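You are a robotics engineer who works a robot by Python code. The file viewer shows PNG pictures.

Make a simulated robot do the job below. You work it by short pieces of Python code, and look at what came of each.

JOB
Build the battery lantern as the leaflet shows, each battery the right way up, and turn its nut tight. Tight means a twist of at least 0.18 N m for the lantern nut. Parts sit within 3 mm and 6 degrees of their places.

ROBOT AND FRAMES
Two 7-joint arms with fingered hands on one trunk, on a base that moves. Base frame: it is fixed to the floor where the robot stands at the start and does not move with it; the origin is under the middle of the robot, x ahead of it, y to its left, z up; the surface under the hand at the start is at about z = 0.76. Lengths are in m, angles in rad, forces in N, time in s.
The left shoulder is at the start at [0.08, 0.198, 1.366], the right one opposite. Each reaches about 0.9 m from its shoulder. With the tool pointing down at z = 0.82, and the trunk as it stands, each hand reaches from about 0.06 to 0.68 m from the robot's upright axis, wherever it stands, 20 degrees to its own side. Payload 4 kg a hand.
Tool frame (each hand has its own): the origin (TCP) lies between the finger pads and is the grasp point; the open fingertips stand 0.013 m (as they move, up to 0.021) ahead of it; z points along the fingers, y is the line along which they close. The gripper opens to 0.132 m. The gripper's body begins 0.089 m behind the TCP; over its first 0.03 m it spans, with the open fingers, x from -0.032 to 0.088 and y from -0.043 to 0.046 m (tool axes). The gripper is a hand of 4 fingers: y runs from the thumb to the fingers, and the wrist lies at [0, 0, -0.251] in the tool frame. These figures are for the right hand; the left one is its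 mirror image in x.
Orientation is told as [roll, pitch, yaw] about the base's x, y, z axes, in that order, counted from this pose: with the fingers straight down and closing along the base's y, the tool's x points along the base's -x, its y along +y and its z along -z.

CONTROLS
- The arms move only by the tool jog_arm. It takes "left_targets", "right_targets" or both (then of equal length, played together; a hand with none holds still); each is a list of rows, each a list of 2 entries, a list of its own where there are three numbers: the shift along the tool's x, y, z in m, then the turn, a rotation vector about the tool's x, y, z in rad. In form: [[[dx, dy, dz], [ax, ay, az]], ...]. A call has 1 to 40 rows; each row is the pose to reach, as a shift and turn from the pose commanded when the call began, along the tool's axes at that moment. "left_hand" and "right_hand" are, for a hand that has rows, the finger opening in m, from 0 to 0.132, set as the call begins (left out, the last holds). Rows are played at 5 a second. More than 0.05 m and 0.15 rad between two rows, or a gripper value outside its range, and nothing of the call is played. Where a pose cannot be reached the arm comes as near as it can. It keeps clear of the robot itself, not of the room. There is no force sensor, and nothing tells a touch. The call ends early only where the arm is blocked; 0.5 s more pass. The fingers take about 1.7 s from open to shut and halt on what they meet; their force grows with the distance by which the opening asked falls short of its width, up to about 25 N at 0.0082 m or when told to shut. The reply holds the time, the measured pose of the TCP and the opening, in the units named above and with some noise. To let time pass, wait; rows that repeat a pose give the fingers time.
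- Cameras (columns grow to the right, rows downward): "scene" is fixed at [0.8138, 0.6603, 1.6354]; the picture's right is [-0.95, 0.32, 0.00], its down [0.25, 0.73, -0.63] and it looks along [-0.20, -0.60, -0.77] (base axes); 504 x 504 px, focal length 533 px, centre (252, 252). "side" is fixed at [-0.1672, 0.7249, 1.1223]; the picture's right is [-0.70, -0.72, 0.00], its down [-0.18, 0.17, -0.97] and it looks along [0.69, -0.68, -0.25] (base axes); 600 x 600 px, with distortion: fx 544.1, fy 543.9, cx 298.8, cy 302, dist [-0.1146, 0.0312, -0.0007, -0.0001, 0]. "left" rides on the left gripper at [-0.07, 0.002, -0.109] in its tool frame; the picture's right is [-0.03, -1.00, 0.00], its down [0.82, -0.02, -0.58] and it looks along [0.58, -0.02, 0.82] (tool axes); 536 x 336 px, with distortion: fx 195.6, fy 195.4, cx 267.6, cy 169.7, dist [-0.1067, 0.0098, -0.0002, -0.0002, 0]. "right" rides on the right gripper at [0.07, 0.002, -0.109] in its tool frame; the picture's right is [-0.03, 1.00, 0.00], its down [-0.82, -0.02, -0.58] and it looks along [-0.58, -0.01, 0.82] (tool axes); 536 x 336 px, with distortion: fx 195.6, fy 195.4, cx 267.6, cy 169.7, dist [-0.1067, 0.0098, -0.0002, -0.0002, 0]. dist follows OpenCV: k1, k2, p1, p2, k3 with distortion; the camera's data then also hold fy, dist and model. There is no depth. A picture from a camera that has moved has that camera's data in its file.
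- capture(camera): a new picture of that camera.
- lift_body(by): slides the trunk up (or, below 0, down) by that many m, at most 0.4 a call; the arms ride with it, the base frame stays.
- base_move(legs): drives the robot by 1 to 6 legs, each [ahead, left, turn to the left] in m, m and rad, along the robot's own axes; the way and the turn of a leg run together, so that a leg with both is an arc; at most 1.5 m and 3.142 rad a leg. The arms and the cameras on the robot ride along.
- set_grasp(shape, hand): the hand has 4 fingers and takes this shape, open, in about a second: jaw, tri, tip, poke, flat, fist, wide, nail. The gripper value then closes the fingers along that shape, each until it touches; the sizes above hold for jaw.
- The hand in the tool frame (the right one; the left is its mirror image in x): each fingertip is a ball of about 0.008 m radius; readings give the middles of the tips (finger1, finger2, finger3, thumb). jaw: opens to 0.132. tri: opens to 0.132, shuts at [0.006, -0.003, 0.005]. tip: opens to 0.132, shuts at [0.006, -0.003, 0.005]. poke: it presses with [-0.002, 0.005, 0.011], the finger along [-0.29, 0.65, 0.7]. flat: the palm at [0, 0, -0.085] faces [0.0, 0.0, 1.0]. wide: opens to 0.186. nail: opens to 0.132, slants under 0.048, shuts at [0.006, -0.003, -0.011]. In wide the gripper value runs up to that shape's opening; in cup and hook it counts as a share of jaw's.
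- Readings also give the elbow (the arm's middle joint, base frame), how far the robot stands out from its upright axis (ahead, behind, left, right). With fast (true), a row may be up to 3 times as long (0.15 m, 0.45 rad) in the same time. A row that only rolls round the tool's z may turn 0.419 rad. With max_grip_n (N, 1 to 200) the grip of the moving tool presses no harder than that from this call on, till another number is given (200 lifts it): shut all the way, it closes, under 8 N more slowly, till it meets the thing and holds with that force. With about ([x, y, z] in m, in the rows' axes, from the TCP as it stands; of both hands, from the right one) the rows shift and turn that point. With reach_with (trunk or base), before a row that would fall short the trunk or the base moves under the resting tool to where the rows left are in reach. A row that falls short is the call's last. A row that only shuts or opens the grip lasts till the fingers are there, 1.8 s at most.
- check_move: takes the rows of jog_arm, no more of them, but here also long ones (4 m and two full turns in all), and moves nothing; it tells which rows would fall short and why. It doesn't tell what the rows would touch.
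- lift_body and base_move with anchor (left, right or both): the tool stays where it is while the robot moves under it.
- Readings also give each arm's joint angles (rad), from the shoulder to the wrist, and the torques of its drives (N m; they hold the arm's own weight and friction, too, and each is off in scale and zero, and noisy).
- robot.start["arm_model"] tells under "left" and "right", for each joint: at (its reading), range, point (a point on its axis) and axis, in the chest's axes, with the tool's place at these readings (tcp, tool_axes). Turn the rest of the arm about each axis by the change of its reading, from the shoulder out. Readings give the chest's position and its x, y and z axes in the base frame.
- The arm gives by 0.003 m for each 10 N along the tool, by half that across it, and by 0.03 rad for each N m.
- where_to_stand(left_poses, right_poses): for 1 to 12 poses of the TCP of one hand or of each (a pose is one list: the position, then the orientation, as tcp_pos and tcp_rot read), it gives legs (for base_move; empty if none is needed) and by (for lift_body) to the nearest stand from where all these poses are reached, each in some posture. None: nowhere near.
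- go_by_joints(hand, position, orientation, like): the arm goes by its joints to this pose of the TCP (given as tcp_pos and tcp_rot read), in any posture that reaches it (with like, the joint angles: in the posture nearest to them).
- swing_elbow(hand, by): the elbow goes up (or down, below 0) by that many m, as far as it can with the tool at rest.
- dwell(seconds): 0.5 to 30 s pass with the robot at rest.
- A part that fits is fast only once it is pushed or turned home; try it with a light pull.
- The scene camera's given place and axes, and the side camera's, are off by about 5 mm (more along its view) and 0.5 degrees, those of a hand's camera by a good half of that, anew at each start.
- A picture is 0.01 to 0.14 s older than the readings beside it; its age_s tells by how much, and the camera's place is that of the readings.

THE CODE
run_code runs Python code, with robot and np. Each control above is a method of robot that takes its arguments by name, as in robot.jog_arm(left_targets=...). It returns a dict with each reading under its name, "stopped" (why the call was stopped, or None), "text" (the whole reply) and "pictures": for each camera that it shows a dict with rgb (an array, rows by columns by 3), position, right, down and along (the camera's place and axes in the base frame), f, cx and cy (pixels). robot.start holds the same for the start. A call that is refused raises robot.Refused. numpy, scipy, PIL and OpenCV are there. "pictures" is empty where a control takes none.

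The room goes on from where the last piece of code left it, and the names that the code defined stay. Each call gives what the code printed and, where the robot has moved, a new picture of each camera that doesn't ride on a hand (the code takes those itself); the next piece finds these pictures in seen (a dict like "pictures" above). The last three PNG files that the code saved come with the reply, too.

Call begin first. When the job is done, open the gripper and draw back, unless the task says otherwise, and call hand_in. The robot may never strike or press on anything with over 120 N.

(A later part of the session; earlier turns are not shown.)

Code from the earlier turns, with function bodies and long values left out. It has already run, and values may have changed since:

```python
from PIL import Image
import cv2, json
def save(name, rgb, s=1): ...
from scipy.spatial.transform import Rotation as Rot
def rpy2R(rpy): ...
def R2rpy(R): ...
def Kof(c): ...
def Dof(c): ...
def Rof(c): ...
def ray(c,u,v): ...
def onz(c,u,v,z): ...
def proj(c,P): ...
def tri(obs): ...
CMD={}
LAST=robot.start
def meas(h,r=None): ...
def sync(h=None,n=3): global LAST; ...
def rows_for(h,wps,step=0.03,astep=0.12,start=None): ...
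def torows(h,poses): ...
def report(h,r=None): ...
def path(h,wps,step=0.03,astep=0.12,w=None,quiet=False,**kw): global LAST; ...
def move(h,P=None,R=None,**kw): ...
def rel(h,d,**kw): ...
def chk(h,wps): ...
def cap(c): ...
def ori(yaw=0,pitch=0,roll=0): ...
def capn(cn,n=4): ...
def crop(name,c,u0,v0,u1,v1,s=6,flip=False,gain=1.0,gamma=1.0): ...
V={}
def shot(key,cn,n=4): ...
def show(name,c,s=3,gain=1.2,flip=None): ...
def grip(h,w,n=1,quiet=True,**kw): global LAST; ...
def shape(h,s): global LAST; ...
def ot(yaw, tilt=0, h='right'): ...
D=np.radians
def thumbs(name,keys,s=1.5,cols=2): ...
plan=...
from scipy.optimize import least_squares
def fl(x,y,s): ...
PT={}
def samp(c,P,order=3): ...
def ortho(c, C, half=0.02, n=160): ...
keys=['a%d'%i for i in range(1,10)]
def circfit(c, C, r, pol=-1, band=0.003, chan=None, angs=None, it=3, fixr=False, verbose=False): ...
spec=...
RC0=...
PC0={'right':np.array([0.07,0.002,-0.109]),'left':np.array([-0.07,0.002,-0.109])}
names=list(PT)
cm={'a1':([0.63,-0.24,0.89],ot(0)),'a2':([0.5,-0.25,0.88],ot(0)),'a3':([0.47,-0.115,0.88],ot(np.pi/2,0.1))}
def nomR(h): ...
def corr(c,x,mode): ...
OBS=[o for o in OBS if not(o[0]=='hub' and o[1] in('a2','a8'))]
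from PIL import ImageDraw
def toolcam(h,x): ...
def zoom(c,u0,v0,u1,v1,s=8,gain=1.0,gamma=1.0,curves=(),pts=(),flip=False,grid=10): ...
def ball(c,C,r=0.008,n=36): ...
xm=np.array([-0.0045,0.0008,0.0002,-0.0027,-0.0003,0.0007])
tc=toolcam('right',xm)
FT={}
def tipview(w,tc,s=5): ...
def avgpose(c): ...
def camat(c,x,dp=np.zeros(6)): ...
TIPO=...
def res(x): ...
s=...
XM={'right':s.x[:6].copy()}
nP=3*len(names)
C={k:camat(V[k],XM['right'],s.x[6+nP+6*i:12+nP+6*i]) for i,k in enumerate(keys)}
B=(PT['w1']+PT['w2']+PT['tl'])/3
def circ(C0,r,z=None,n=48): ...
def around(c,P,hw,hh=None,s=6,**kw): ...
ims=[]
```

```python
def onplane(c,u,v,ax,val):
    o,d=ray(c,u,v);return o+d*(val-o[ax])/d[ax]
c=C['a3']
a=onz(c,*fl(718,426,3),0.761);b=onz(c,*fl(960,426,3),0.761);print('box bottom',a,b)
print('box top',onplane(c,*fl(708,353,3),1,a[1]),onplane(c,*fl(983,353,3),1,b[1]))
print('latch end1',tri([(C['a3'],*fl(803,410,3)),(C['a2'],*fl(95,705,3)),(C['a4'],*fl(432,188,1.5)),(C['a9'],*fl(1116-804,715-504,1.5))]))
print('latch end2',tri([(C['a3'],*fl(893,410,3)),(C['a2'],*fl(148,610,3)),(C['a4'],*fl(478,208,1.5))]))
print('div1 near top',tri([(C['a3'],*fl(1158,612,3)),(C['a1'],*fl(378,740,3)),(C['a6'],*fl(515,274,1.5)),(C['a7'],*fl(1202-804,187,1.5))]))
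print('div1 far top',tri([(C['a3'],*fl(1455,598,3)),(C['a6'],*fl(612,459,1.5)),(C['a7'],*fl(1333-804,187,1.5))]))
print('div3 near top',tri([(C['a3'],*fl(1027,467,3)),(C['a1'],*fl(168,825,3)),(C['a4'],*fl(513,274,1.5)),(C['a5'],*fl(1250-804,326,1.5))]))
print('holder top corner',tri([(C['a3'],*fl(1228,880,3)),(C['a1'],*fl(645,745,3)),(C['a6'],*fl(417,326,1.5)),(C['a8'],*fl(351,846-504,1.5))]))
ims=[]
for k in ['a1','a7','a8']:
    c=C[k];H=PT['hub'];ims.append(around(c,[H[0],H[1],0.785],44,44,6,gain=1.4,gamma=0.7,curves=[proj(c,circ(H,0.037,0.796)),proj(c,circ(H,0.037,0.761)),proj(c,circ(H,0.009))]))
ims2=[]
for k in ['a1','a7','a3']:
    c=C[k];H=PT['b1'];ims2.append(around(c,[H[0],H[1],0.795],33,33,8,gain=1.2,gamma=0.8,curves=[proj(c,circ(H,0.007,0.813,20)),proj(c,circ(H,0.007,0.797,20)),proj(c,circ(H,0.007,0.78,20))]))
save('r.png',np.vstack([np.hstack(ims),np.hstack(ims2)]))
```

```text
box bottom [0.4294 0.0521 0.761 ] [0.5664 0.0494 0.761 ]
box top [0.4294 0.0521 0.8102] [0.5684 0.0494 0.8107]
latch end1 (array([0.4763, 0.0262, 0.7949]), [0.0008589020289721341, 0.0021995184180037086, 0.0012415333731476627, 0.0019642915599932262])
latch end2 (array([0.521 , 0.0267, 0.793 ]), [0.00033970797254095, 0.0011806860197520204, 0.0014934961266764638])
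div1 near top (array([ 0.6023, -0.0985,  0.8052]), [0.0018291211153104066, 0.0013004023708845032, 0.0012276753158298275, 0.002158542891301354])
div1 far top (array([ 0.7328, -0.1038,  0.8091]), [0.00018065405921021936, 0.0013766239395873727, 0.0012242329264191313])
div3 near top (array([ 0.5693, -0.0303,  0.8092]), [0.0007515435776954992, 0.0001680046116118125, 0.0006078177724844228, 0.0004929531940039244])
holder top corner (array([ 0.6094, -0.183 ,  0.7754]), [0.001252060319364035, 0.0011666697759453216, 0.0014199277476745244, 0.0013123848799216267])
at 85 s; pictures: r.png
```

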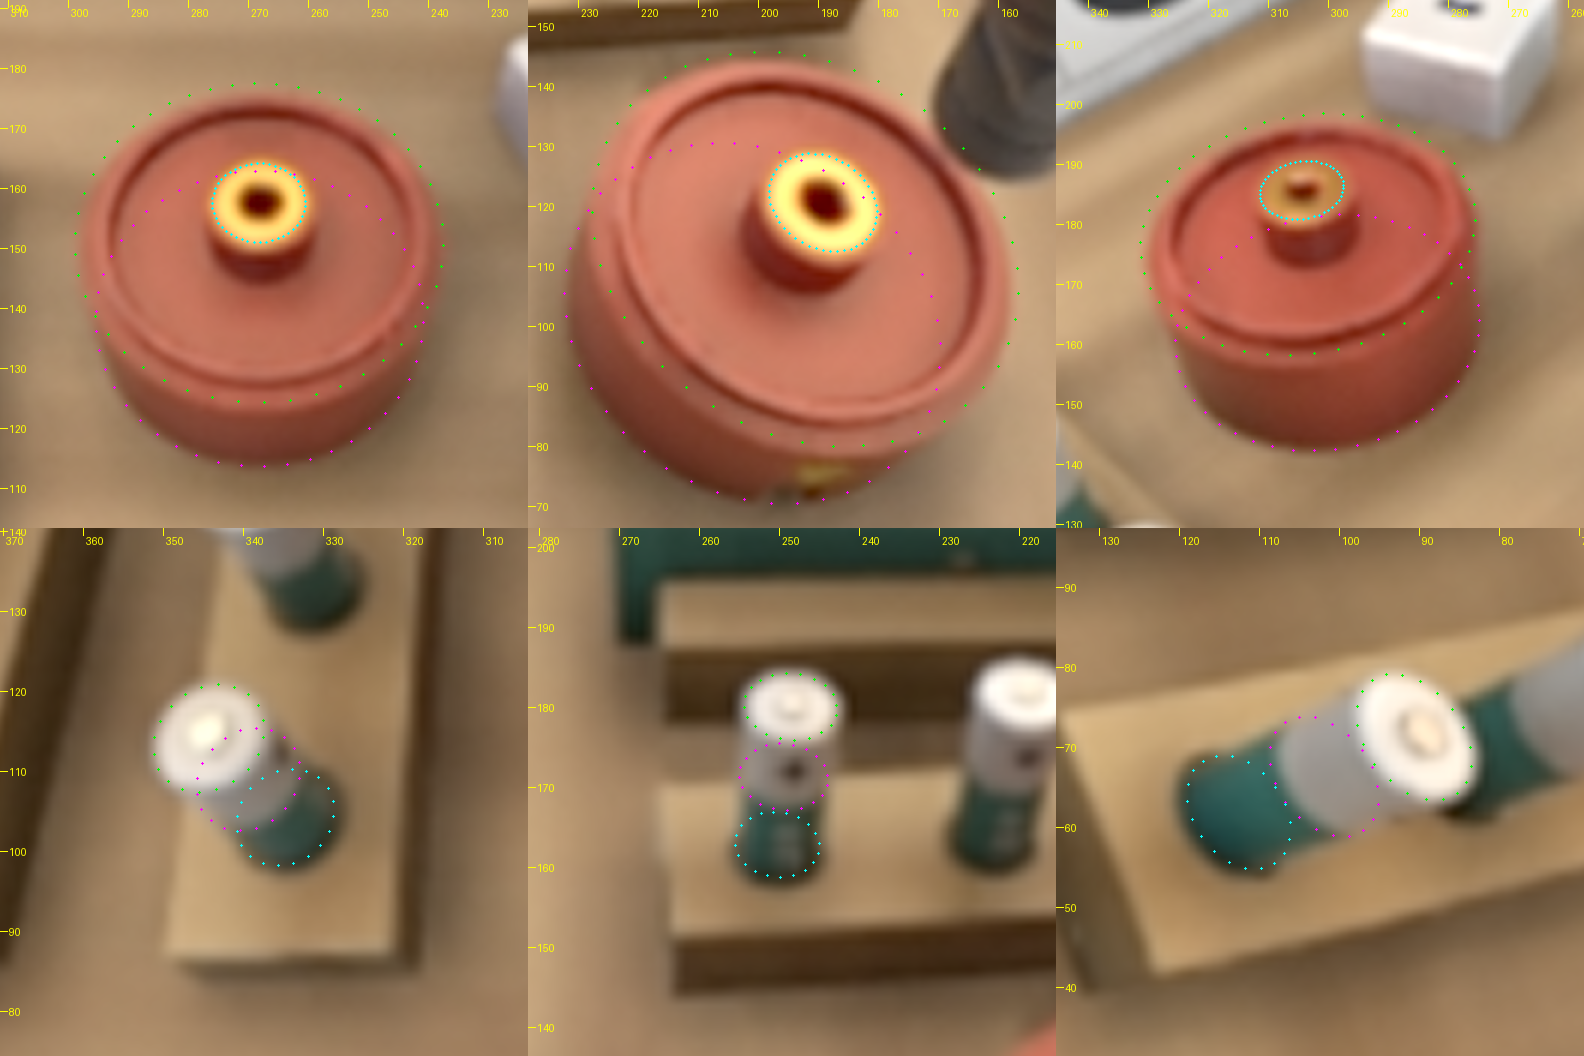

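```python
def otl(yaw,tilt=0): return ot(yaw,tilt,'left')
planl=[('l3',[0.46,0.07,0.88],otl(D(-90),0.1)),('l4',[0.53,0.06,0.88],otl(D(-135),0.0)),('l5',[0.40,0.06,0.87],otl(D(-45),0.35)),('l6',[0.45,0.09,0.86],otl(D(-80),0.6))]
move('left',[0.45,0.2,0.97],otl(D(-50)))
for k,P,R in planl:
    r=move('left',P,R)
    if r['stopped']: break
    shot(k,'left');print(LAST['left_joint angles'])
thumbs('r.png',['l3','l4','l5','l6'])
move('left',[0.48,0.14,0.90],otl(D(-90),-0.1))
FL={}
for w in [0.06,0.02]:
    grip('left',w);FL[w]=shot('fl%g'%w,'left');print(FL[w]['tips'].round(4).tolist())
tc=toolcam('left',np.zeros(6))
save('r2.png',np.vstack([zoom(FL[w],150,105,380,200,6,1.2,0.7,[ball(tc,t,0.0075) for t in FL[w]['tips']]) for w in FL]))
```

```text
[left] t=87.7 pos [0.4501 0.2015 0.9711] rot [-0.007  0.001  2.267] err(mm) [0.1 1.5 1.1] rerr [ 0.004 -0.006 -0.002] w 0.132 stopped None
[left] t=89.4 pos [0.4608 0.0717 0.8809] rot [0.003 0.098 1.57 ] err(mm) [0.8 1.7 0.9] rerr [ 0.002  0.003 -0.001] w 0.132 stopped None
[-0.264, -0.241, 0.845, 1.161, 2.485, 2.159, -0.473]
[left] t=91.7 pos [0.5277 0.0591 0.8818] rot [-0.001  0.001  0.784] err(mm) [-2.3 -0.9  1.8] rerr [-0.001  0.    -0.001] w 0.132 stopped None
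[-0.3, 0.056, 0.791, 0.831, 2.443, 2.061, -1.183]
[left] t=95.5 pos [0.3996 0.0597 0.8724] rot [-0.001  0.351  2.353] err(mm) [-0.4 -0.3  2.4] rerr [-0.    -0.001 -0.003] w 0.132 stopped None
[-0.29, -0.576, 0.677, 1.662, 2.77, 1.745, 0.541]
[left] t=97.0 pos [0.4161 0.0695 0.8721] rot [0.016 0.432 2.155] err(mm) [-33.9 -20.5  12.1] rerr [0.152 0.076 0.401] w 0.132 stopped None
[-0.134, -0.429, 0.504, 1.766, 2.864, 1.894, 0.152]
[left] t=99.3 pos [0.4277 0.1205 0.9183] rot [ 0.045 -0.266  1.967] err(mm) [-52.3 -19.5  18.3] rerr [0.155 0.077 0.403] w 0.132 stopped None
[[-0.0182, 0.0379, 0.0064], [0.0176, 0.0383, 0.0059], [0.0183, -0.0379, 0.0062], [-0.0167, -0.0374, 0.0051]]
[[-0.0179, 0.0182, 0.0049], [0.0181, 0.0185, 0.0061], [0.0182, -0.0174, 0.0047], [-0.018, -0.018, 0.0048]]
at 104 s; pictures: scene, side, r.png, r2.png
```

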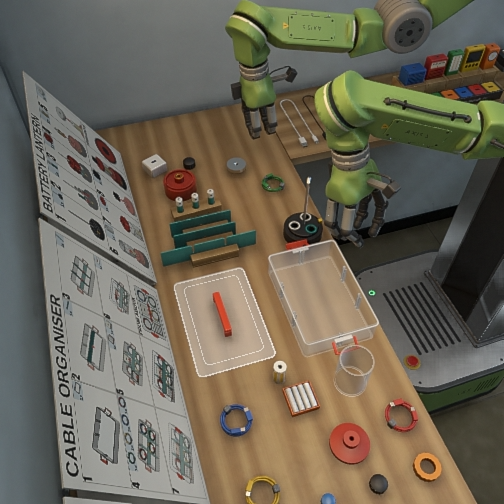

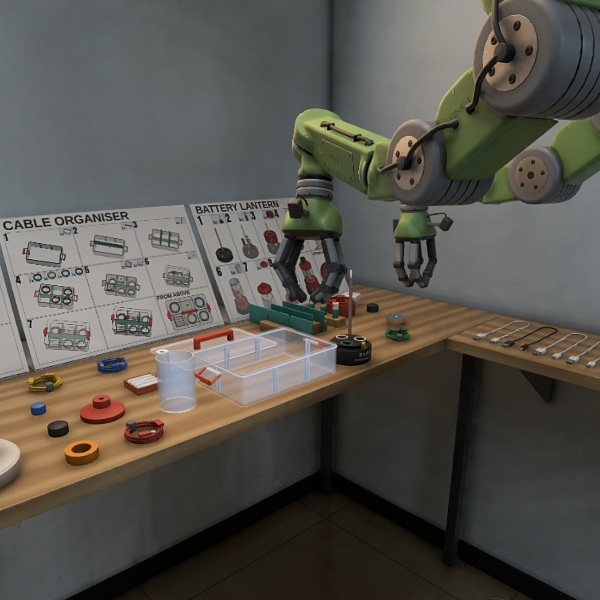

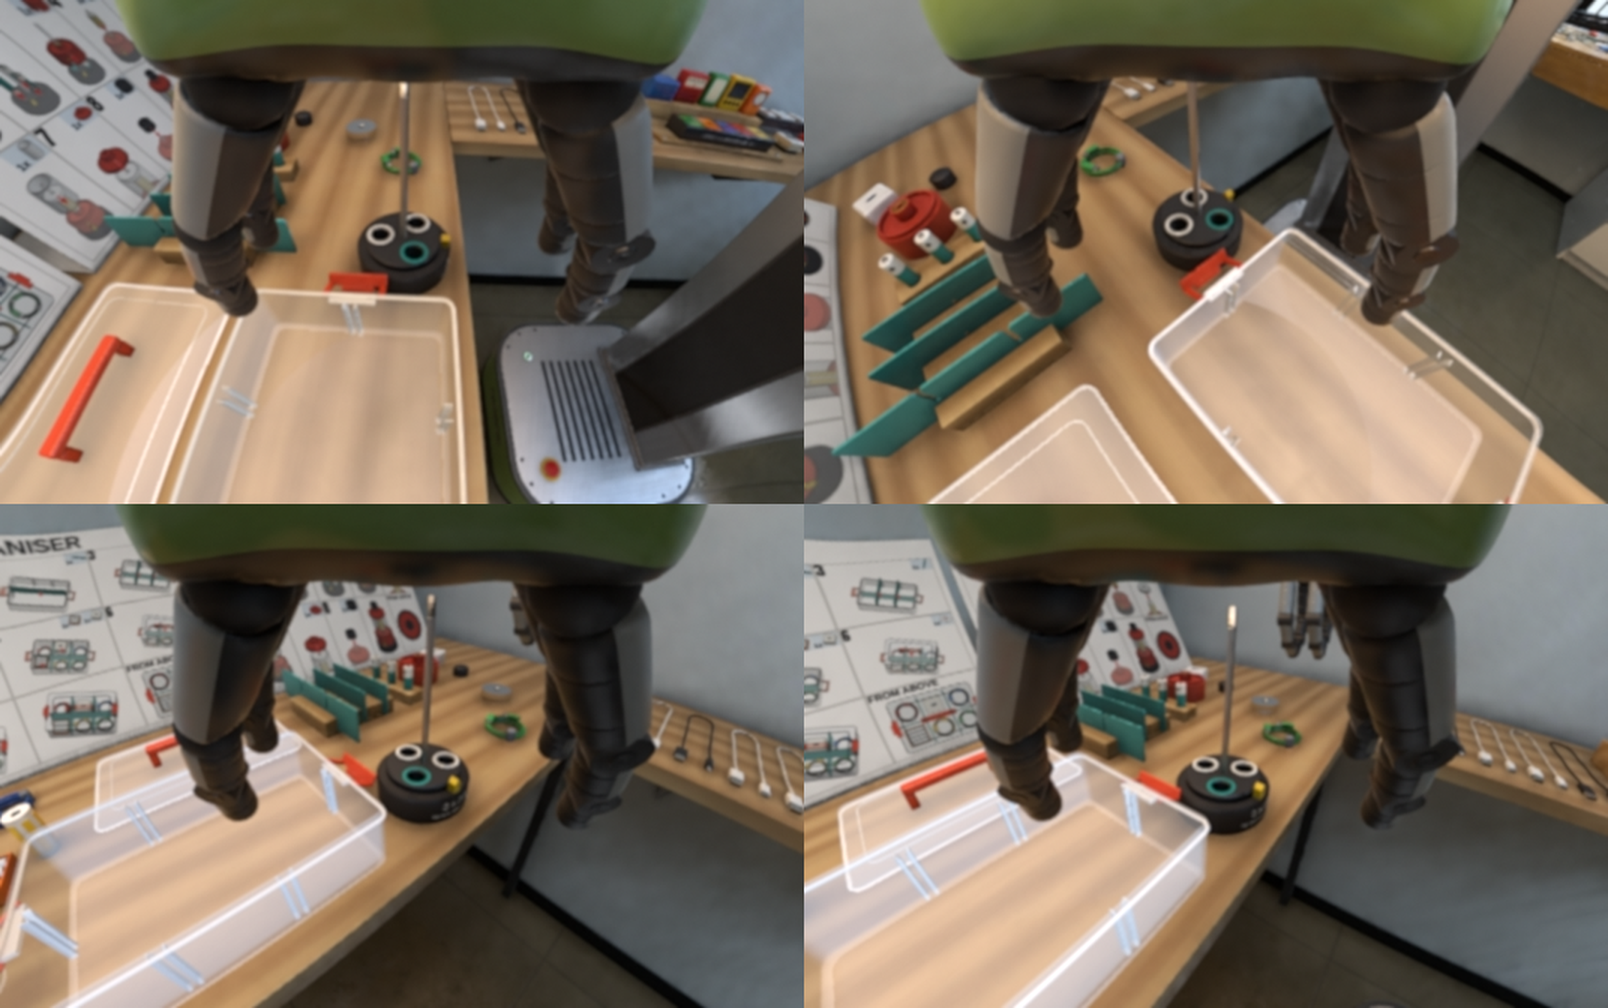

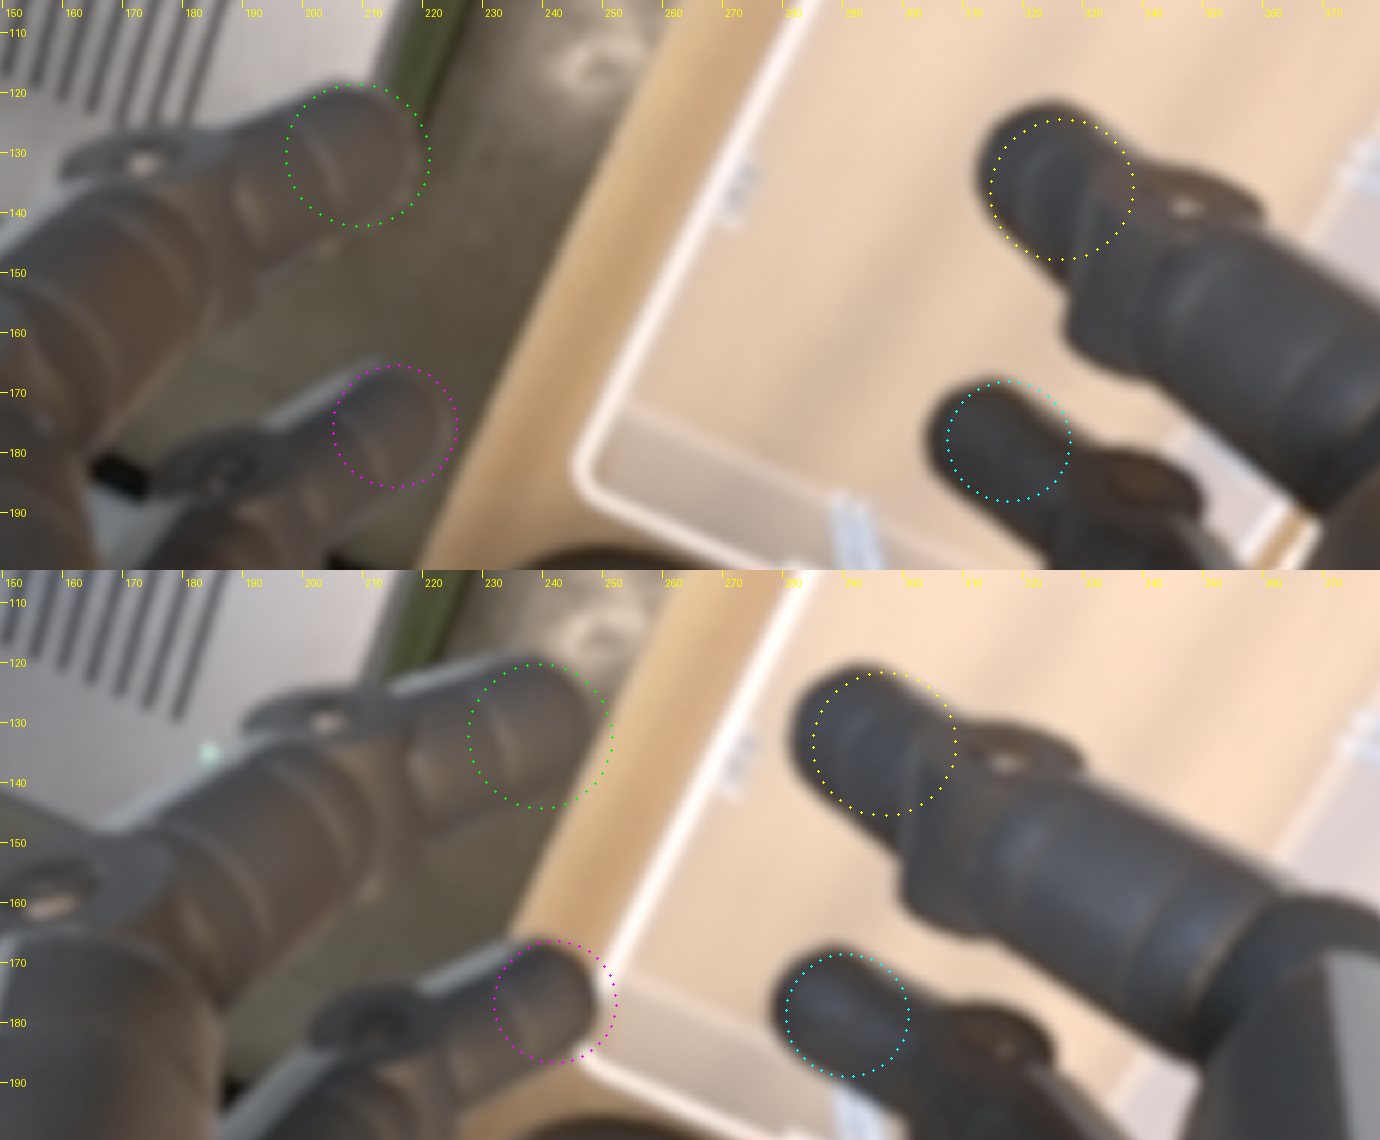

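```python
class Halt(Exception): pass
def path(h,wps,step=0.03,astep=0.12,w=None,quiet=False,tol=0.008,check=True,**kw):
    global LAST
    poses=rows_for(h,wps,step,astep)
    while poses:
        ch,poses=poses[:40],poses[40:]
        a={h+'_targets':torows(h,ch)}
        if check:
            t=robot.check_move(**a)['text']
            if 'every row is in reach' not in t: raise Halt('not moved: '+t)
        if w is not None: a[h+'_hand']=w
        r=robot.jog_arm(**a,**kw);LAST=r;CMD[h]=ch[-1]
        P,R=meas(h,r)
        extra=[ln for ln in r['text'].split('\n') if not ln.split(':')[0] in r]
        if extra: print('note:',extra)
        if r['stopped'] or np.linalg.norm(P-ch[-1][0])>tol or Rot.from_matrix(R@ch[-1][1].T).magnitude()>0.05:
            report(h);CMD[h]=(P,R);raise Halt(str(r['stopped'])+' (CMD resynced)')
    if not quiet: report(h)
    return r
sync('left',1);print(CMD['left'][0])
AM=robot.start['arm_model']
def fk(h,q,chest=None,full=False):
    m=AM[h];R=np.eye(3);t=np.zeros(3);pts=[]
    for i in range(7):
        a=np.array(m['axis'][i]);a=a/np.linalg.norm(a);p0=np.array(m['point'][i])
        pts.append(R@p0+t)
        Ri=Rot.from_rotvec(a*(q[i]-m['at'][i])).as_matrix()
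        t=R@(p0-Ri@p0)+t;R=R@Ri
    ch=np.array(LAST['chest position'] if chest is None else chest)
    P=R@np.array(m['tcp'])+t+ch;Rt=R@np.array(m['tool_axes']).T
    return (P,Rt,np.array(pts)+ch) if full else (P,Rt)
for h in('left','right'):
    P,R=fk(h,LAST[h+'_joint angles']);Pm,Rm=meas(h);print(h,P-Pm,Rot.from_matrix(R@Rm.T).as_rotvec(),LAST[h+'_joint angles'])
def ik(h,P,R,q0,chest=None,wq=0.002):
    lo,hi=np.array(AM[h]['range']).T;q0=np.clip(np.array(q0,float),lo+1e-3,hi-1e-3)
    def f(q):
        p,r=fk(h,q,chest);return np.concatenate([(p-P),0.2*Rot.from_matrix(r@R.T).as_rotvec(),wq*(q-q0)])
    s=least_squares(f,q0,bounds=(lo,hi));return s.x,float(np.linalg.norm(s.fun[:6]))
# handover poses: battery along y
def Rfrom(z,camside,h):
    z=np.array(z,float);z/=np.linalg.norm(z);x=np.array(camside,float)*(1 if h=='right' else -1);x-=z*(x@z);x/=np.linalg.norm(x);return np.stack([x,np.cross(z,x),z],1)
for h,sg in(('right',1),('left',-1)):
  for z in([0,sg,0],[0.5,sg*0.86,0],[0,sg*0.86,-0.5],[0,sg*0.7,-0.7]):
    for nm,cs in(('cam back',[-1,0,0]),('cam up',[0,0,1]),('cam down',[0,0,-1])):
        R=Rfrom(z,cs,h);out=[]
        for q0 in([0,-0.2,0.8,1.2,2.3,2.1,0],[0,-0.2,0.8,1.2,0.5,2.1,0],[0,-0.2,0.8,1.2,-2,2.1,0]):
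            q,e=ik(h,np.array([0.42,0,1.05]),R,q0)
            if e<0.002: out.append(np.round(q,1).tolist());break
        print(h,z,nm,out)
```

```text
[0.4273 0.1205 0.918 ]
left [-0.0002  0.0017  0.0012] [-0.0019 -0.0011  0.0006] [-0.332, -0.286, 1.075, 1.023, 1.805, 2.705, -0.482]
right [0.0017 0.0004 0.0036] [ 0.0001 -0.003  -0.0005] [0.155, -0.108, 0.826, 1.026, 2.272, 2.327, 0.557]
right [0, 1, 0] cam back [[0.2, -0.4, 0.8, 1.2, -2.3, 2.1, 0.8]]
right [0, 1, 0] cam up [[0.2, -0.5, 1.2, 0.8, -2.3, 2.1, 2.3]]
right [0, 1, 0] cam down [[0.2, -0.3, 0.6, 1.3, -2.3, 2.1, -0.7]]
right [0.5, 0.86, 0] cam back [[0.1, -1.0, 1.2, 1.3, -1.9, 1.3, 1.0]]
right [0.5, 0.86, 0] cam up [[0.1, -1.2, 1.4, 1.1, -1.8, 1.4, 2.5]]
right [0.5, 0.86, 0] cam down [[0.1, -0.9, 0.9, 1.5, -1.9, 1.3, -0.4]]
right [0, 0.86, -0.5] cam back [[0.1, -0.5, 1.0, 1.4, -2.9, 2.2, 1.0]]
right [0, 0.86, -0.5] cam up [[0.1, -0.6, 1.2, 1.3, -2.8, 2.2, 2.6]]
right [0, 0.86, -0.5] cam down [[0.1, -0.5, 1.0, 1.4, -2.9, 2.2, -0.5]]
right [0, 0.7, -0.7] cam back [[-0.1, 0.1, 0.1, 2.1, 2.9, 2.7, 1.0]]
right [0, 0.7, -0.7] cam up [[-0.1, 0.1, 0.1, 2.1, 2.9, 2.7, 2.5]]
right [0, 0.7, -0.7] cam down [[-0.1, 0.1, 0.1, 2.1, 2.9, 2.7, -0.6]]
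left [0, -1, 0] cam back [[0.2, -0.4, 0.8, 1.2, -2.3, 2.1, 0.8]]
left [0, -1, 0] cam up [[0.2, -0.5, 1.2, 0.8, -2.3, 2.1, 2.3]]
left [0, -1, 0] cam down [[0.2, -0.3, 0.6, 1.3, -2.3, 2.1, -0.7]]
left [0.5, -0.86, 0] cam back [[0.1, -1.0, 1.2, 1.3, -1.9, 1.3, 1.0]]
left [0.5, -0.86, 0] cam up [[0.1, -1.2, 1.4, 1.1, -1.8, 1.4, 2.5]]
left [0.5, -0.86, 0] cam down [[0.1, -0.9, 0.9, 1.5, -1.9, 1.3, -0.4]]
left [0, -0.86, -0.5] cam back [[0.1, -0.5, 1.1, 1.4, -2.9, 2.2, 1.0]]
left [0, -0.86, -0.5] cam up [[0.1, -0.6, 1.2, 1.3, -2.9, 2.2, 2.6]]
left [0, -0.86, -0.5] cam down [[0.1, -0.5, 1.0, 1.4, -2.9, 2.2, -0.5]]
left [0, -0.7, -0.7] cam back [[-0.1, 0.1, 0.1, 2.1, 2.9, 2.7, 1.0]]
left [0, -0.7, -0.7] cam up [[-0.1, 0.1, 0.1, 2.1, 2.9, 2.7, 2.5]]
left [0, -0.7, -0.7] cam down [[-0.1, 0.1, 0.1, 2.1, 2.9, 2.7, -0.6]]
at 104 s; pictures: scene, side
```

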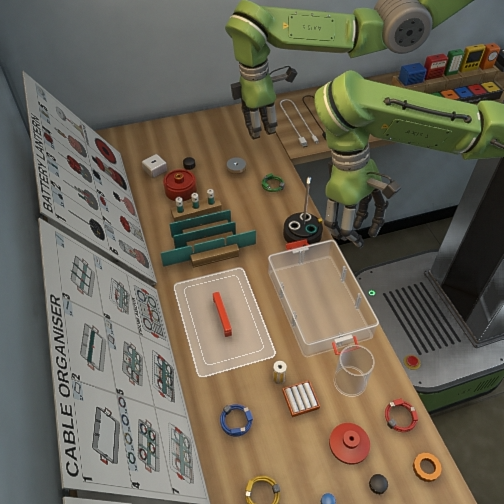

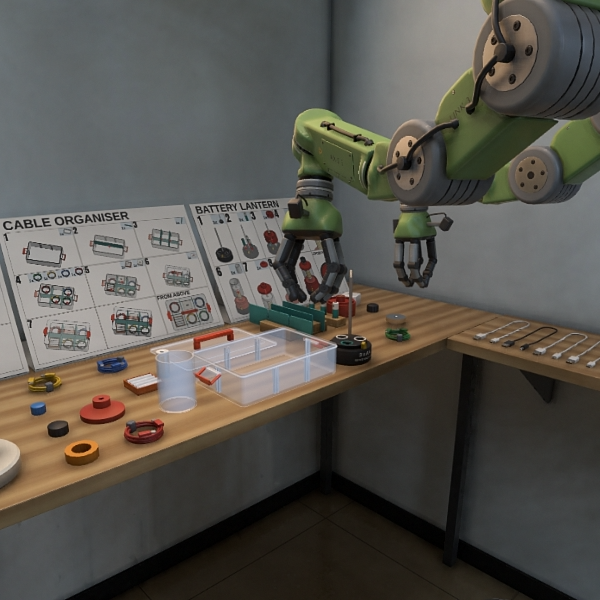

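```python
manl={'w1':[('l3',380,234),('l4',1179-804,225),('l5',408,751-504),('l6',1205-804,764-504)],'w2':[('l3',417,222),('l5',439,760-504),('l6',1243-804,768-504)],'tl':[('l3',413,253),('l4',1218-804,218),('l5',415,776-504),('l6',1221-804,786-504)],'refl':[('l3',361,126),('l5',497,688-504)],'b1':[('l4',958-804,213)],'b2':[('l4',922-804,237)],'b3':[('l4',886-804,260)]}
OL=[]
for n,o in manl.items():
    for k,x,y in o:
        uv=np.array(fl(x,y,1.5))+[-0.3,-0.3];sg=0.7
        if n in('w1','w2','tl'):
            f=circfit(V[k],onz(V[k],*uv,PT[n][2]),0.012,-1,0.003,spec[n][2]);print(n,k,f[1:],proj(V[k],f[0])-uv);uv=proj(V[k],f[0]);sg=0.25
        OL.append((n,k,uv,sg))
TL=[([-0.018,0.018,0.005],(236.5,131)),([0.018,0.018,0.005],(239,176)),([0.018,-0.018,0.005],(288,177)),([-0.018,-0.018,0.005],(293.3,132.3)),([0.018,-0.038,0.005],(313.7,177.5)),([-0.018,-0.038,0.005],(324.3,133.5)),([-0.018,0.038,0.005],(207,130))]
kl=['l3','l4','l5','l6']
def res(x):
    cs={k:camat(V[k],x[:6],x[6+6*i:12+6*i]) for i,k in enumerate(kl)};tc=toolcam('left',x[:6]);dp=x[6:].reshape(-1,6)
    return np.concatenate([(proj(cs[k],PT[n])-uv)/sg for n,k,uv,sg in OL]+[(proj(tc,P)-uv)/1.0 for P,uv in TL]+[x[:3]/0.003,x[3:6]/0.005,(dp[:,:3]/0.0007).ravel(),(dp[:,3:]/0.0015).ravel()])
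s=least_squares(res,np.zeros(6+6*len(kl)),x_scale=1e-3,loss='soft_l1',f_scale=1.5)
XM['left']=s.x[:6].copy();print(XM['left'],s.fun[:2*len(OL)].round(1),s.fun[2*len(OL):2*len(OL)+14].round(1),(s.x[6:].reshape(-1,6)*1e3).round(1),sep='\n')
for i,k in enumerate(kl): C[k]=camat(V[k],XM['left'],s.x[6+6*i:12+6*i])
print('other branch')
for nm,P,R in [('down',[0.5,-0.2,0.9],ot(0)),('pick',[0.61,-0.167,0.8],ot(0,0.26)),('pick3',[0.683,-0.164,0.8],ot(0,0.26)),('w2',[0.44,-0.055,0.81],ot(D(57),0.26)),('w1',[0.5,-0.035,0.81],ot(D(150),0.26)),('hous',[0.463,-0.024,0.81],ot(D(87),0.55)),('hand',[0.42,0,1.05],Rfrom([0,1,0],[-1,0,0],'right')),('hand up',[0.42,0,1.05],Rfrom([0,1,0],[0,0,1],'right')),('hand dn',[0.42,0,1.05],Rfrom([0,1,0],[0,0,-1],'right'))]:
    for q0 in([0,-0.2,0.8,1.2,2.3,2.1,0],[0,-0.2,0.8,1.2,0.8,-2.1,0],[0,-0.2,0.8,1.2,0.8,-2.1,2]):
        q,e=ik('right',np.array(P),R,q0);print(nm,q.round(2),round(e,4))
```

```text
w1 l3 (np.float64(0.012410929203573057), 0.22568871684214808, 72) [-0.1265  0.2222]
w1 l4 (np.float64(0.01228800077541607), 0.17786789080300164, 72) [0.3148 0.7734]
w1 l5 (np.float64(0.012754467720251073), 0.35750690227221577, 72) [ 0.0864 -0.3673]
w1 l6 (np.float64(0.012679360783333477), 0.39137794085662875, 72) [0.1587 0.1255]
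w2 l3 (np.float64(0.012384512505576647), 0.22103415203498805, 64) [ 0.5658 -0.2923]
w2 l5 (np.float64(0.011970101723118758), 0.2637358126245347, 26) [1.7706 0.0491]
w2 l6 (np.float64(0.01264196755538591), 0.4195717577568795, 72) [-0.4375  0.3049]
tl l3 (np.float64(0.012215697509999929), 0.2251427464340849, 72) [-0.5481  1.0296]
tl l4 (np.float64(0.012166501251990428), 0.16202150242142221, 72) [-0.6497 -0.3052]
tl l5 (np.float64(0.012286995424544757), 0.3120032689993202, 72) [-0.8753  0.7063]
tl l6 (np.float64(0.012330459559455251), 0.39343619674141617, 72) [0.0606 0.5633]
[ 0.0014  0.0009 -0.0024 -0.0024  0.0067 -0.0033]
[ -0.   -0.6  -0.2  -0.5   0.6  -0.1  -0.1   0.4  -0.6   0.5 -23.6   1.3  -0.1  -0.    0.3   0.3   0.1   0.2   0.8  -0.6   0.4  -0.1   0.2  -0.1
   1.   -0.6  -0.1  -0.2   0.2   0.9   0.4  -0.4]
[ 0.7 -0.1  0.9 -0.5 -0.  -0.4 -0.3  0.1  0.5 -0.3 -1.   0.  -0.6  0.3]
[[-0.4 -0.2  0.2 -0.2  0.2 -0.1]
 [ 0.3  0.3 -0.  -0.  -0.3  0.1]
 [-0.  -0.1  0.4 -0.1  0.   0.2]
 [ 0.5  0.1  0.3 -0.1 -0.3  0.1]]
other branch
down [ 0.01 -0.1   0.76  1.2   2.26  2.36  0.68] 0.0
down [ 0.01 -0.1   0.76  1.19  0.88 -2.36 -0.69] 0.0
down [ 0.01  0.03  0.48  1.4   0.97 -2.48 -0.61] 0.0001
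pick [-0.07  0.22  0.38  0.91  2.69  1.49  1.21] 0.0001
pick [-0.07  0.22  0.39  0.9   0.41 -1.49 -1.07] 0.0
pick [-0.07  0.24  0.33  0.96  0.42 -1.51 -1.06] 0.0001
pick3 [-0.06  0.7   0.08  0.55  2.78  1.25  1.29] 0.0002
pick3 [-0.06  0.7   0.08  0.54  0.33 -1.25 -1.16] 0.0002
pick3 [-0.06  0.7   0.05  0.57  0.33 -1.25 -1.15] 0.0002
w2 [-0.27 -0.34  0.63  1.34  2.78  1.73  0.31] 0.0
w2 [-0.27 -0.29  0.53  1.41  0.72 -1.76 -1.75] 0.0001
w2 [-0.02 -0.8   1.66  0.03  1.18 -0.7   3.  ] 0.107
w1 [-0.27  0.29  0.51  0.66  2.66  2.   -1.45] 0.0001
w1 [-0.27  0.25  0.74  0.37  0.78 -1.88  2.94] 0.0001
w1 [-0.27  0.27  0.57  0.59  0.83 -1.97  3.  ] 0.0001
hous [-0.19  0.25 -0.21  1.66  2.86  2.02 -0.4 ] 0.0349
hous [-0.11 -0.09  0.4   1.25  1.1  -1.79 -2.44] 0.0001
hous [-0.03 -0.47  1.49  0.03  1.15 -1.19  3.  ] 0.0505
hand [ 0.15 -0.2   1.6   0.03  2.86  2.86 -0.04] 0.1345
hand [ 0.16 -0.33  0.67  1.28  2.32 -2.14 -0.78] 0.0
hand [ 0.16 -0.23  0.47  1.42  2.33 -2.14 -0.74] 0.0001
hand up [ 0.15 -0.2   1.6   0.03  2.86  2.86  1.53] 0.1345
hand up [ 0.16 -0.43  0.9   1.09  2.31 -2.14  0.73] 0.0001
hand up [ 0.16 -0.3   0.62  1.31  2.32 -2.14  0.8 ] 0.0
hand dn [ 0.15 -0.2   1.6   0.03  2.86  2.86 -1.61] 0.1345
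hand dn [ 0.16 -0.25  0.51  1.4   2.33 -2.14 -2.32] 0.0001
hand dn [ 0.1  -0.65  1.66  0.03  2.29 -1.91  3.  ] 0.0674
at 104 s; pictures: none, as the robot has not moved
```

```python
spec['hub']=(0.009,-1,[0,1,0])
def look(h,feats=(),key='last',verbose=True):
    c=shot(key+h,h);c0=camat(c,XM[h]);obs=[]
    for n in feats:
        sp_=spec[n];f=circfit(c0,PT[n],sp_[0],sp_[1],0.003,sp_[2],angs=sp_[3] if len(sp_)>3 else None)
        if f and f[2]<0.35 and abs(f[1]-sp_[0])<0.0009 and f[3]>20: obs.append((n,proj(c0,f[0])))
        if verbose: print(' ',n,None if not f else (np.round((f[0]-PT[n])[:2]*1e3,1),round(f[1]*1e3,1),round(f[2],2),f[3]))
    if obs:
        def res(dp):
            cc=camat(c,XM[h],dp);return np.concatenate([(proj(cc,PT[n])-uv)/0.2 for n,uv in obs]+[dp[:3]/0.0007,dp[3:]/0.002])
        s=least_squares(res,np.zeros(6),x_scale=1e-3,loss='soft_l1',f_scale=2);c0=camat(c,XM[h],s.x)
        if verbose: print('  dp',np.round(s.x*1e3,1),'res',np.round(s.fun[:-6]*0.2,2))
    if verbose: print('  pose-cmd',np.round((c0['pose'][0]-CMD[h][0])*1e3,1),np.round(Rot.from_matrix(c0['pose'][1]@CMD[h][1].T).as_rotvec()*1e3,1))
    return c0
GF={'right':np.array([-0.018,0,0.005]),'left':np.array([0.018,0,0.005])}
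def at(h,G,R,g=None): return np.array(G,float)-R@(GF[h] if g is None else g)
def tipsw(c,r=0.0075):
    P,R=c['pose'];return [ball(c,P+R@t,r) for t in c['tips']]
move('left',[0.42,0.20,0.98],otl(D(-60)))
TILT=D(12)
Rp=ot(0,TILT)
move('right',[0.55,-0.2,0.89],Rp,w=0.035)
G=np.array([*PT['b1'][:2],0.805])
move('right',at('right',G+[0,0,0.03],Rp),Rp)
c=look('right',['b1','b2','b3','hub'])
print(c['pose'][0]+c['pose'][1]@GF['right'])
save('r.png',zoom(c,170,70,380,230,6,1.3,0.8,tipsw(c)+[proj(c,circ(PT[n],0.007,n=20)) for n in('b1','b2','b3')],flip=True))
```

```text
[left] t=105.3 pos [0.4201 0.2027 0.9801] rot [-0.003  0.004  2.094] err(mm) [0.1 2.7 0.1] rerr [-0.002 -0.005 -0.   ] w 0.0195 stopped None
[right] t=106.6 pos [ 0.5474 -0.2005  0.8938] rot [-0.001 -0.206 -0.003] err(mm) [-2.6 -0.5  3.8] rerr [-0.001  0.003 -0.003] w 0.0349 stopped None
[right] t=107.6 pos [ 0.6084 -0.1677  0.8388] rot [-0.002 -0.21  -0.001] err(mm) [-0.8 -0.9  2.7] rerr [-0.002 -0.001 -0.001] w 0.0349 stopped None
  b1 (array([ 0.4, -1. ]), np.float64(6.6), 0.18, 70)
  b2 (array([ 0.2, -0.6]), np.float64(7.0), 0.25, 72)
  b3 (array([ 0.5, -0.4]), np.float64(7.1), 0.16, 72)
  hub (array([ 0.7, -0.7]), np.float64(11.2), 0.29, 60)
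  dp [-0.2  0.8 -0.1  0.1  0.  -1.4] res [ 0.3  -0.09 -0.09  0.13 -0.18 -0.05]
  pose-cmd [-1.  -0.4  2.8] [ 0.5 -2.8 -3.2]
[ 0.6268 -0.1672  0.8379]
at 108 s; pictures: scene, side, r.png
```

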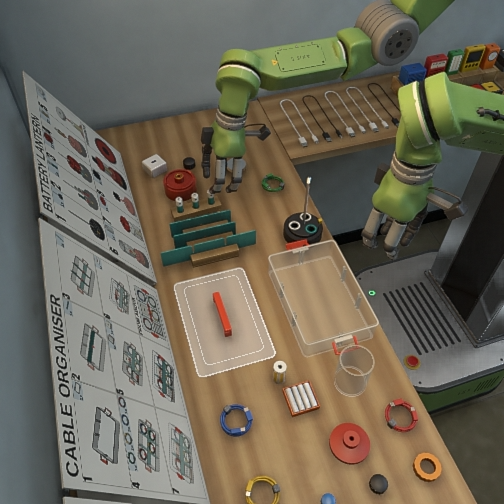

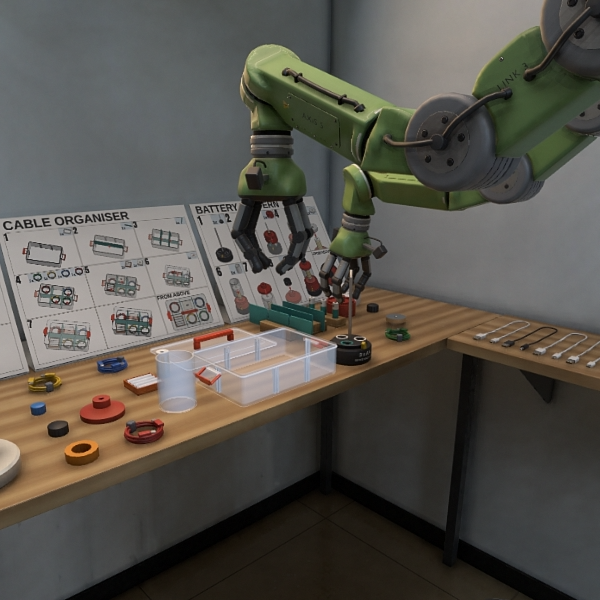

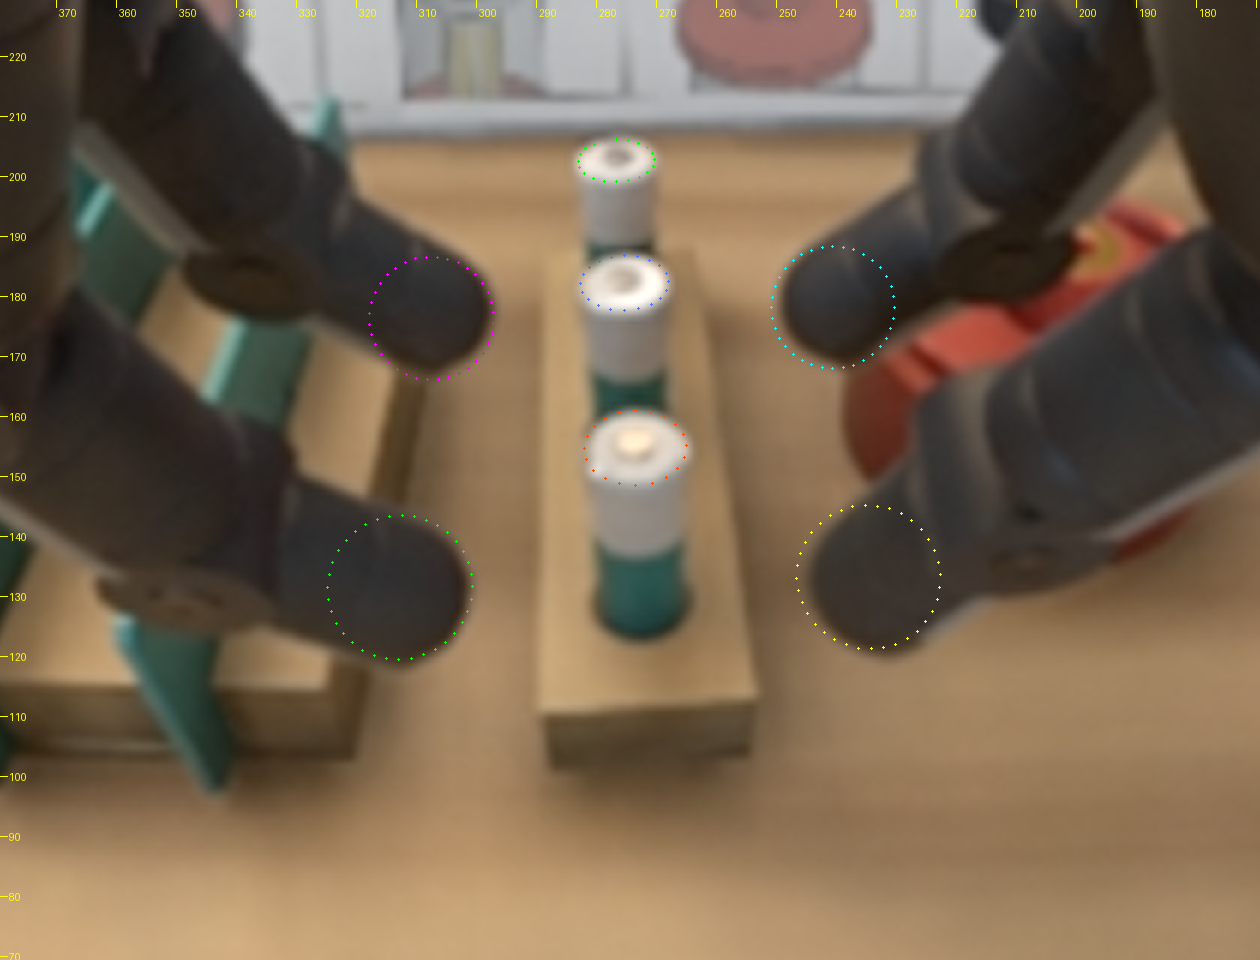

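```python
def pinch(c,g=None):
    P,R=c['pose'];return P+R@(GF[c['name']] if g is None else g)
rel('right',G-pinch(c),step=0.008)
c=look('right',['b1','b2','b3'])
print(pinch(c),G)
save('r.png',zoom(c,170,90,380,250,6,1.3,0.8,tipsw(c)+[proj(c,circ(PT[n],0.007,n=20)) for n in('b1','b2','b3')],flip=True))
```

```text
[right] t=109.5 pos [ 0.6083 -0.1666  0.8055] rot [ 0.    -0.211 -0.001] err(mm) [-1.9 -0.3  2.2] rerr [-0.    -0.002 -0.001] w 0.0349 stopped None
  b1 (array([-0.5, -0.6]), np.float64(6.8), 0.23, 72)
  b2 (array([-0. , -0.5]), np.float64(7.0), 0.26, 72)
  b3 (array([-0.6, -0.5]), np.float64(6.9), 0.18, 59)
  dp [ 0.2  0.5  0.1 -0.   0.1 -0.2] res [ 0.07  0.11 -0.04 -0.21 -0.02  0.09]
  pose-cmd [-0.3 -0.7  2.2] [ 0.  -1.9 -2.1]
[ 0.6286 -0.1671  0.8043] [ 0.6278 -0.1668  0.805 ]
at 110 s; pictures: scene, side, r.png
```

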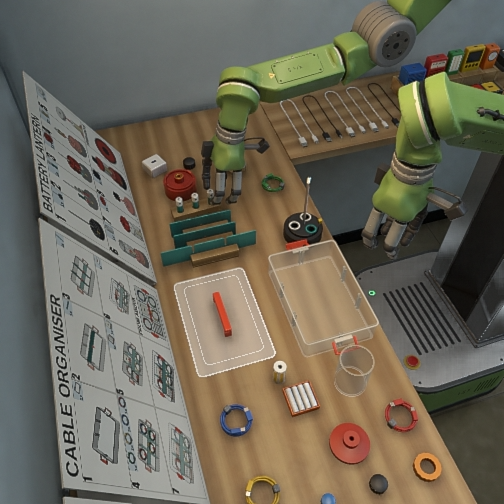

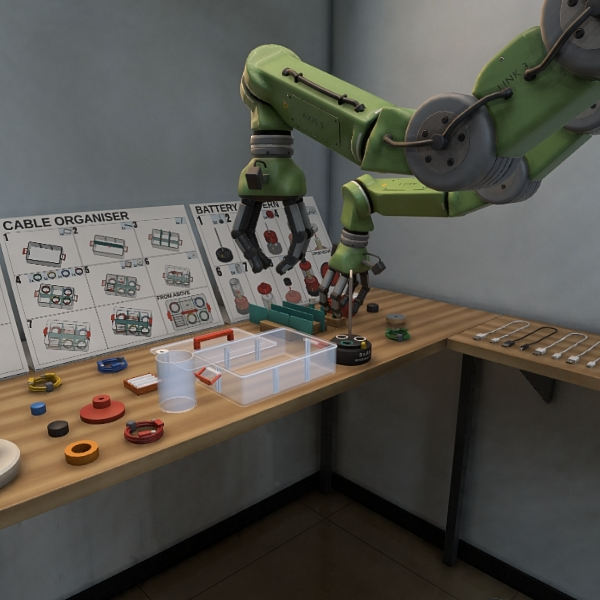

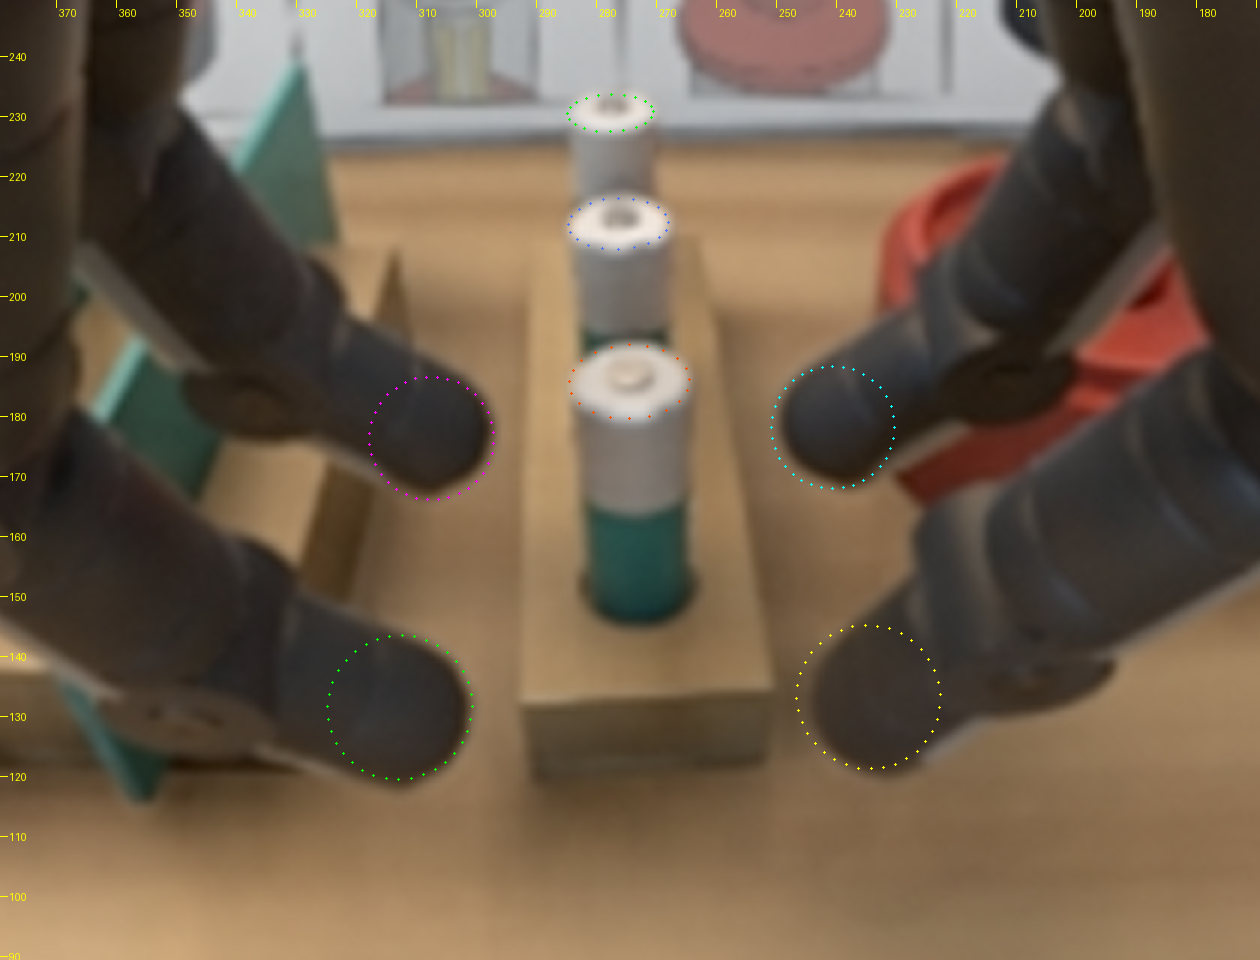

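```python
rel('right',[-0.0005,0.0002,0.0003],quiet=True)
grip('right',0.022,n=2,quiet=False)
grip('right',0.0,n=6,quiet=False,max_grip_n=7)
c=look('right',['b2','b3'])
print(c['tips'].round(4).tolist(),LAST['right_width'])
save('r.png',zoom(c,200,100,350,240,7,1.3,0.8,tipsw(c)+[proj(c,circ(PT[n],0.007,n=20)) for n in('b1','b2','b3')],flip=True))
```

```text
right w 0.0214 [[0.0175, 0.018, 0.005], [-0.0188, 0.0193, 0.0059], [-0.0184, -0.0192, 0.0062], [0.0179, -0.019, 0.0053]] None
right w 0.0035 [[0.0182, 0.0056, 0.0034], [-0.018, 0.0126, 0.0045], [-0.0179, -0.0122, 0.0052], [0.018, -0.0059, 0.0039]] None
  b2 (array([1.8, 0.1]), np.float64(7.0), 0.28, 71)
  b3 (array([ 0.8, -0.1]), np.float64(6.9), 0.27, 59)
  dp [-0.6  0.  -0.4  0.  -0.6  0.3] res [-0.09 -0.28  0.1   0.26]
  pose-cmd [-0.1 -1.4  1.8] [-0.8 -1.6 -3.2]
[[0.0182, 0.0056, 0.0034], [-0.018, 0.0126, 0.0045], [-0.0179, -0.0122, 0.0052], [0.018, -0.0059, 0.0039]] 0.0035
at 114 s; pictures: scene, side, r.png
```

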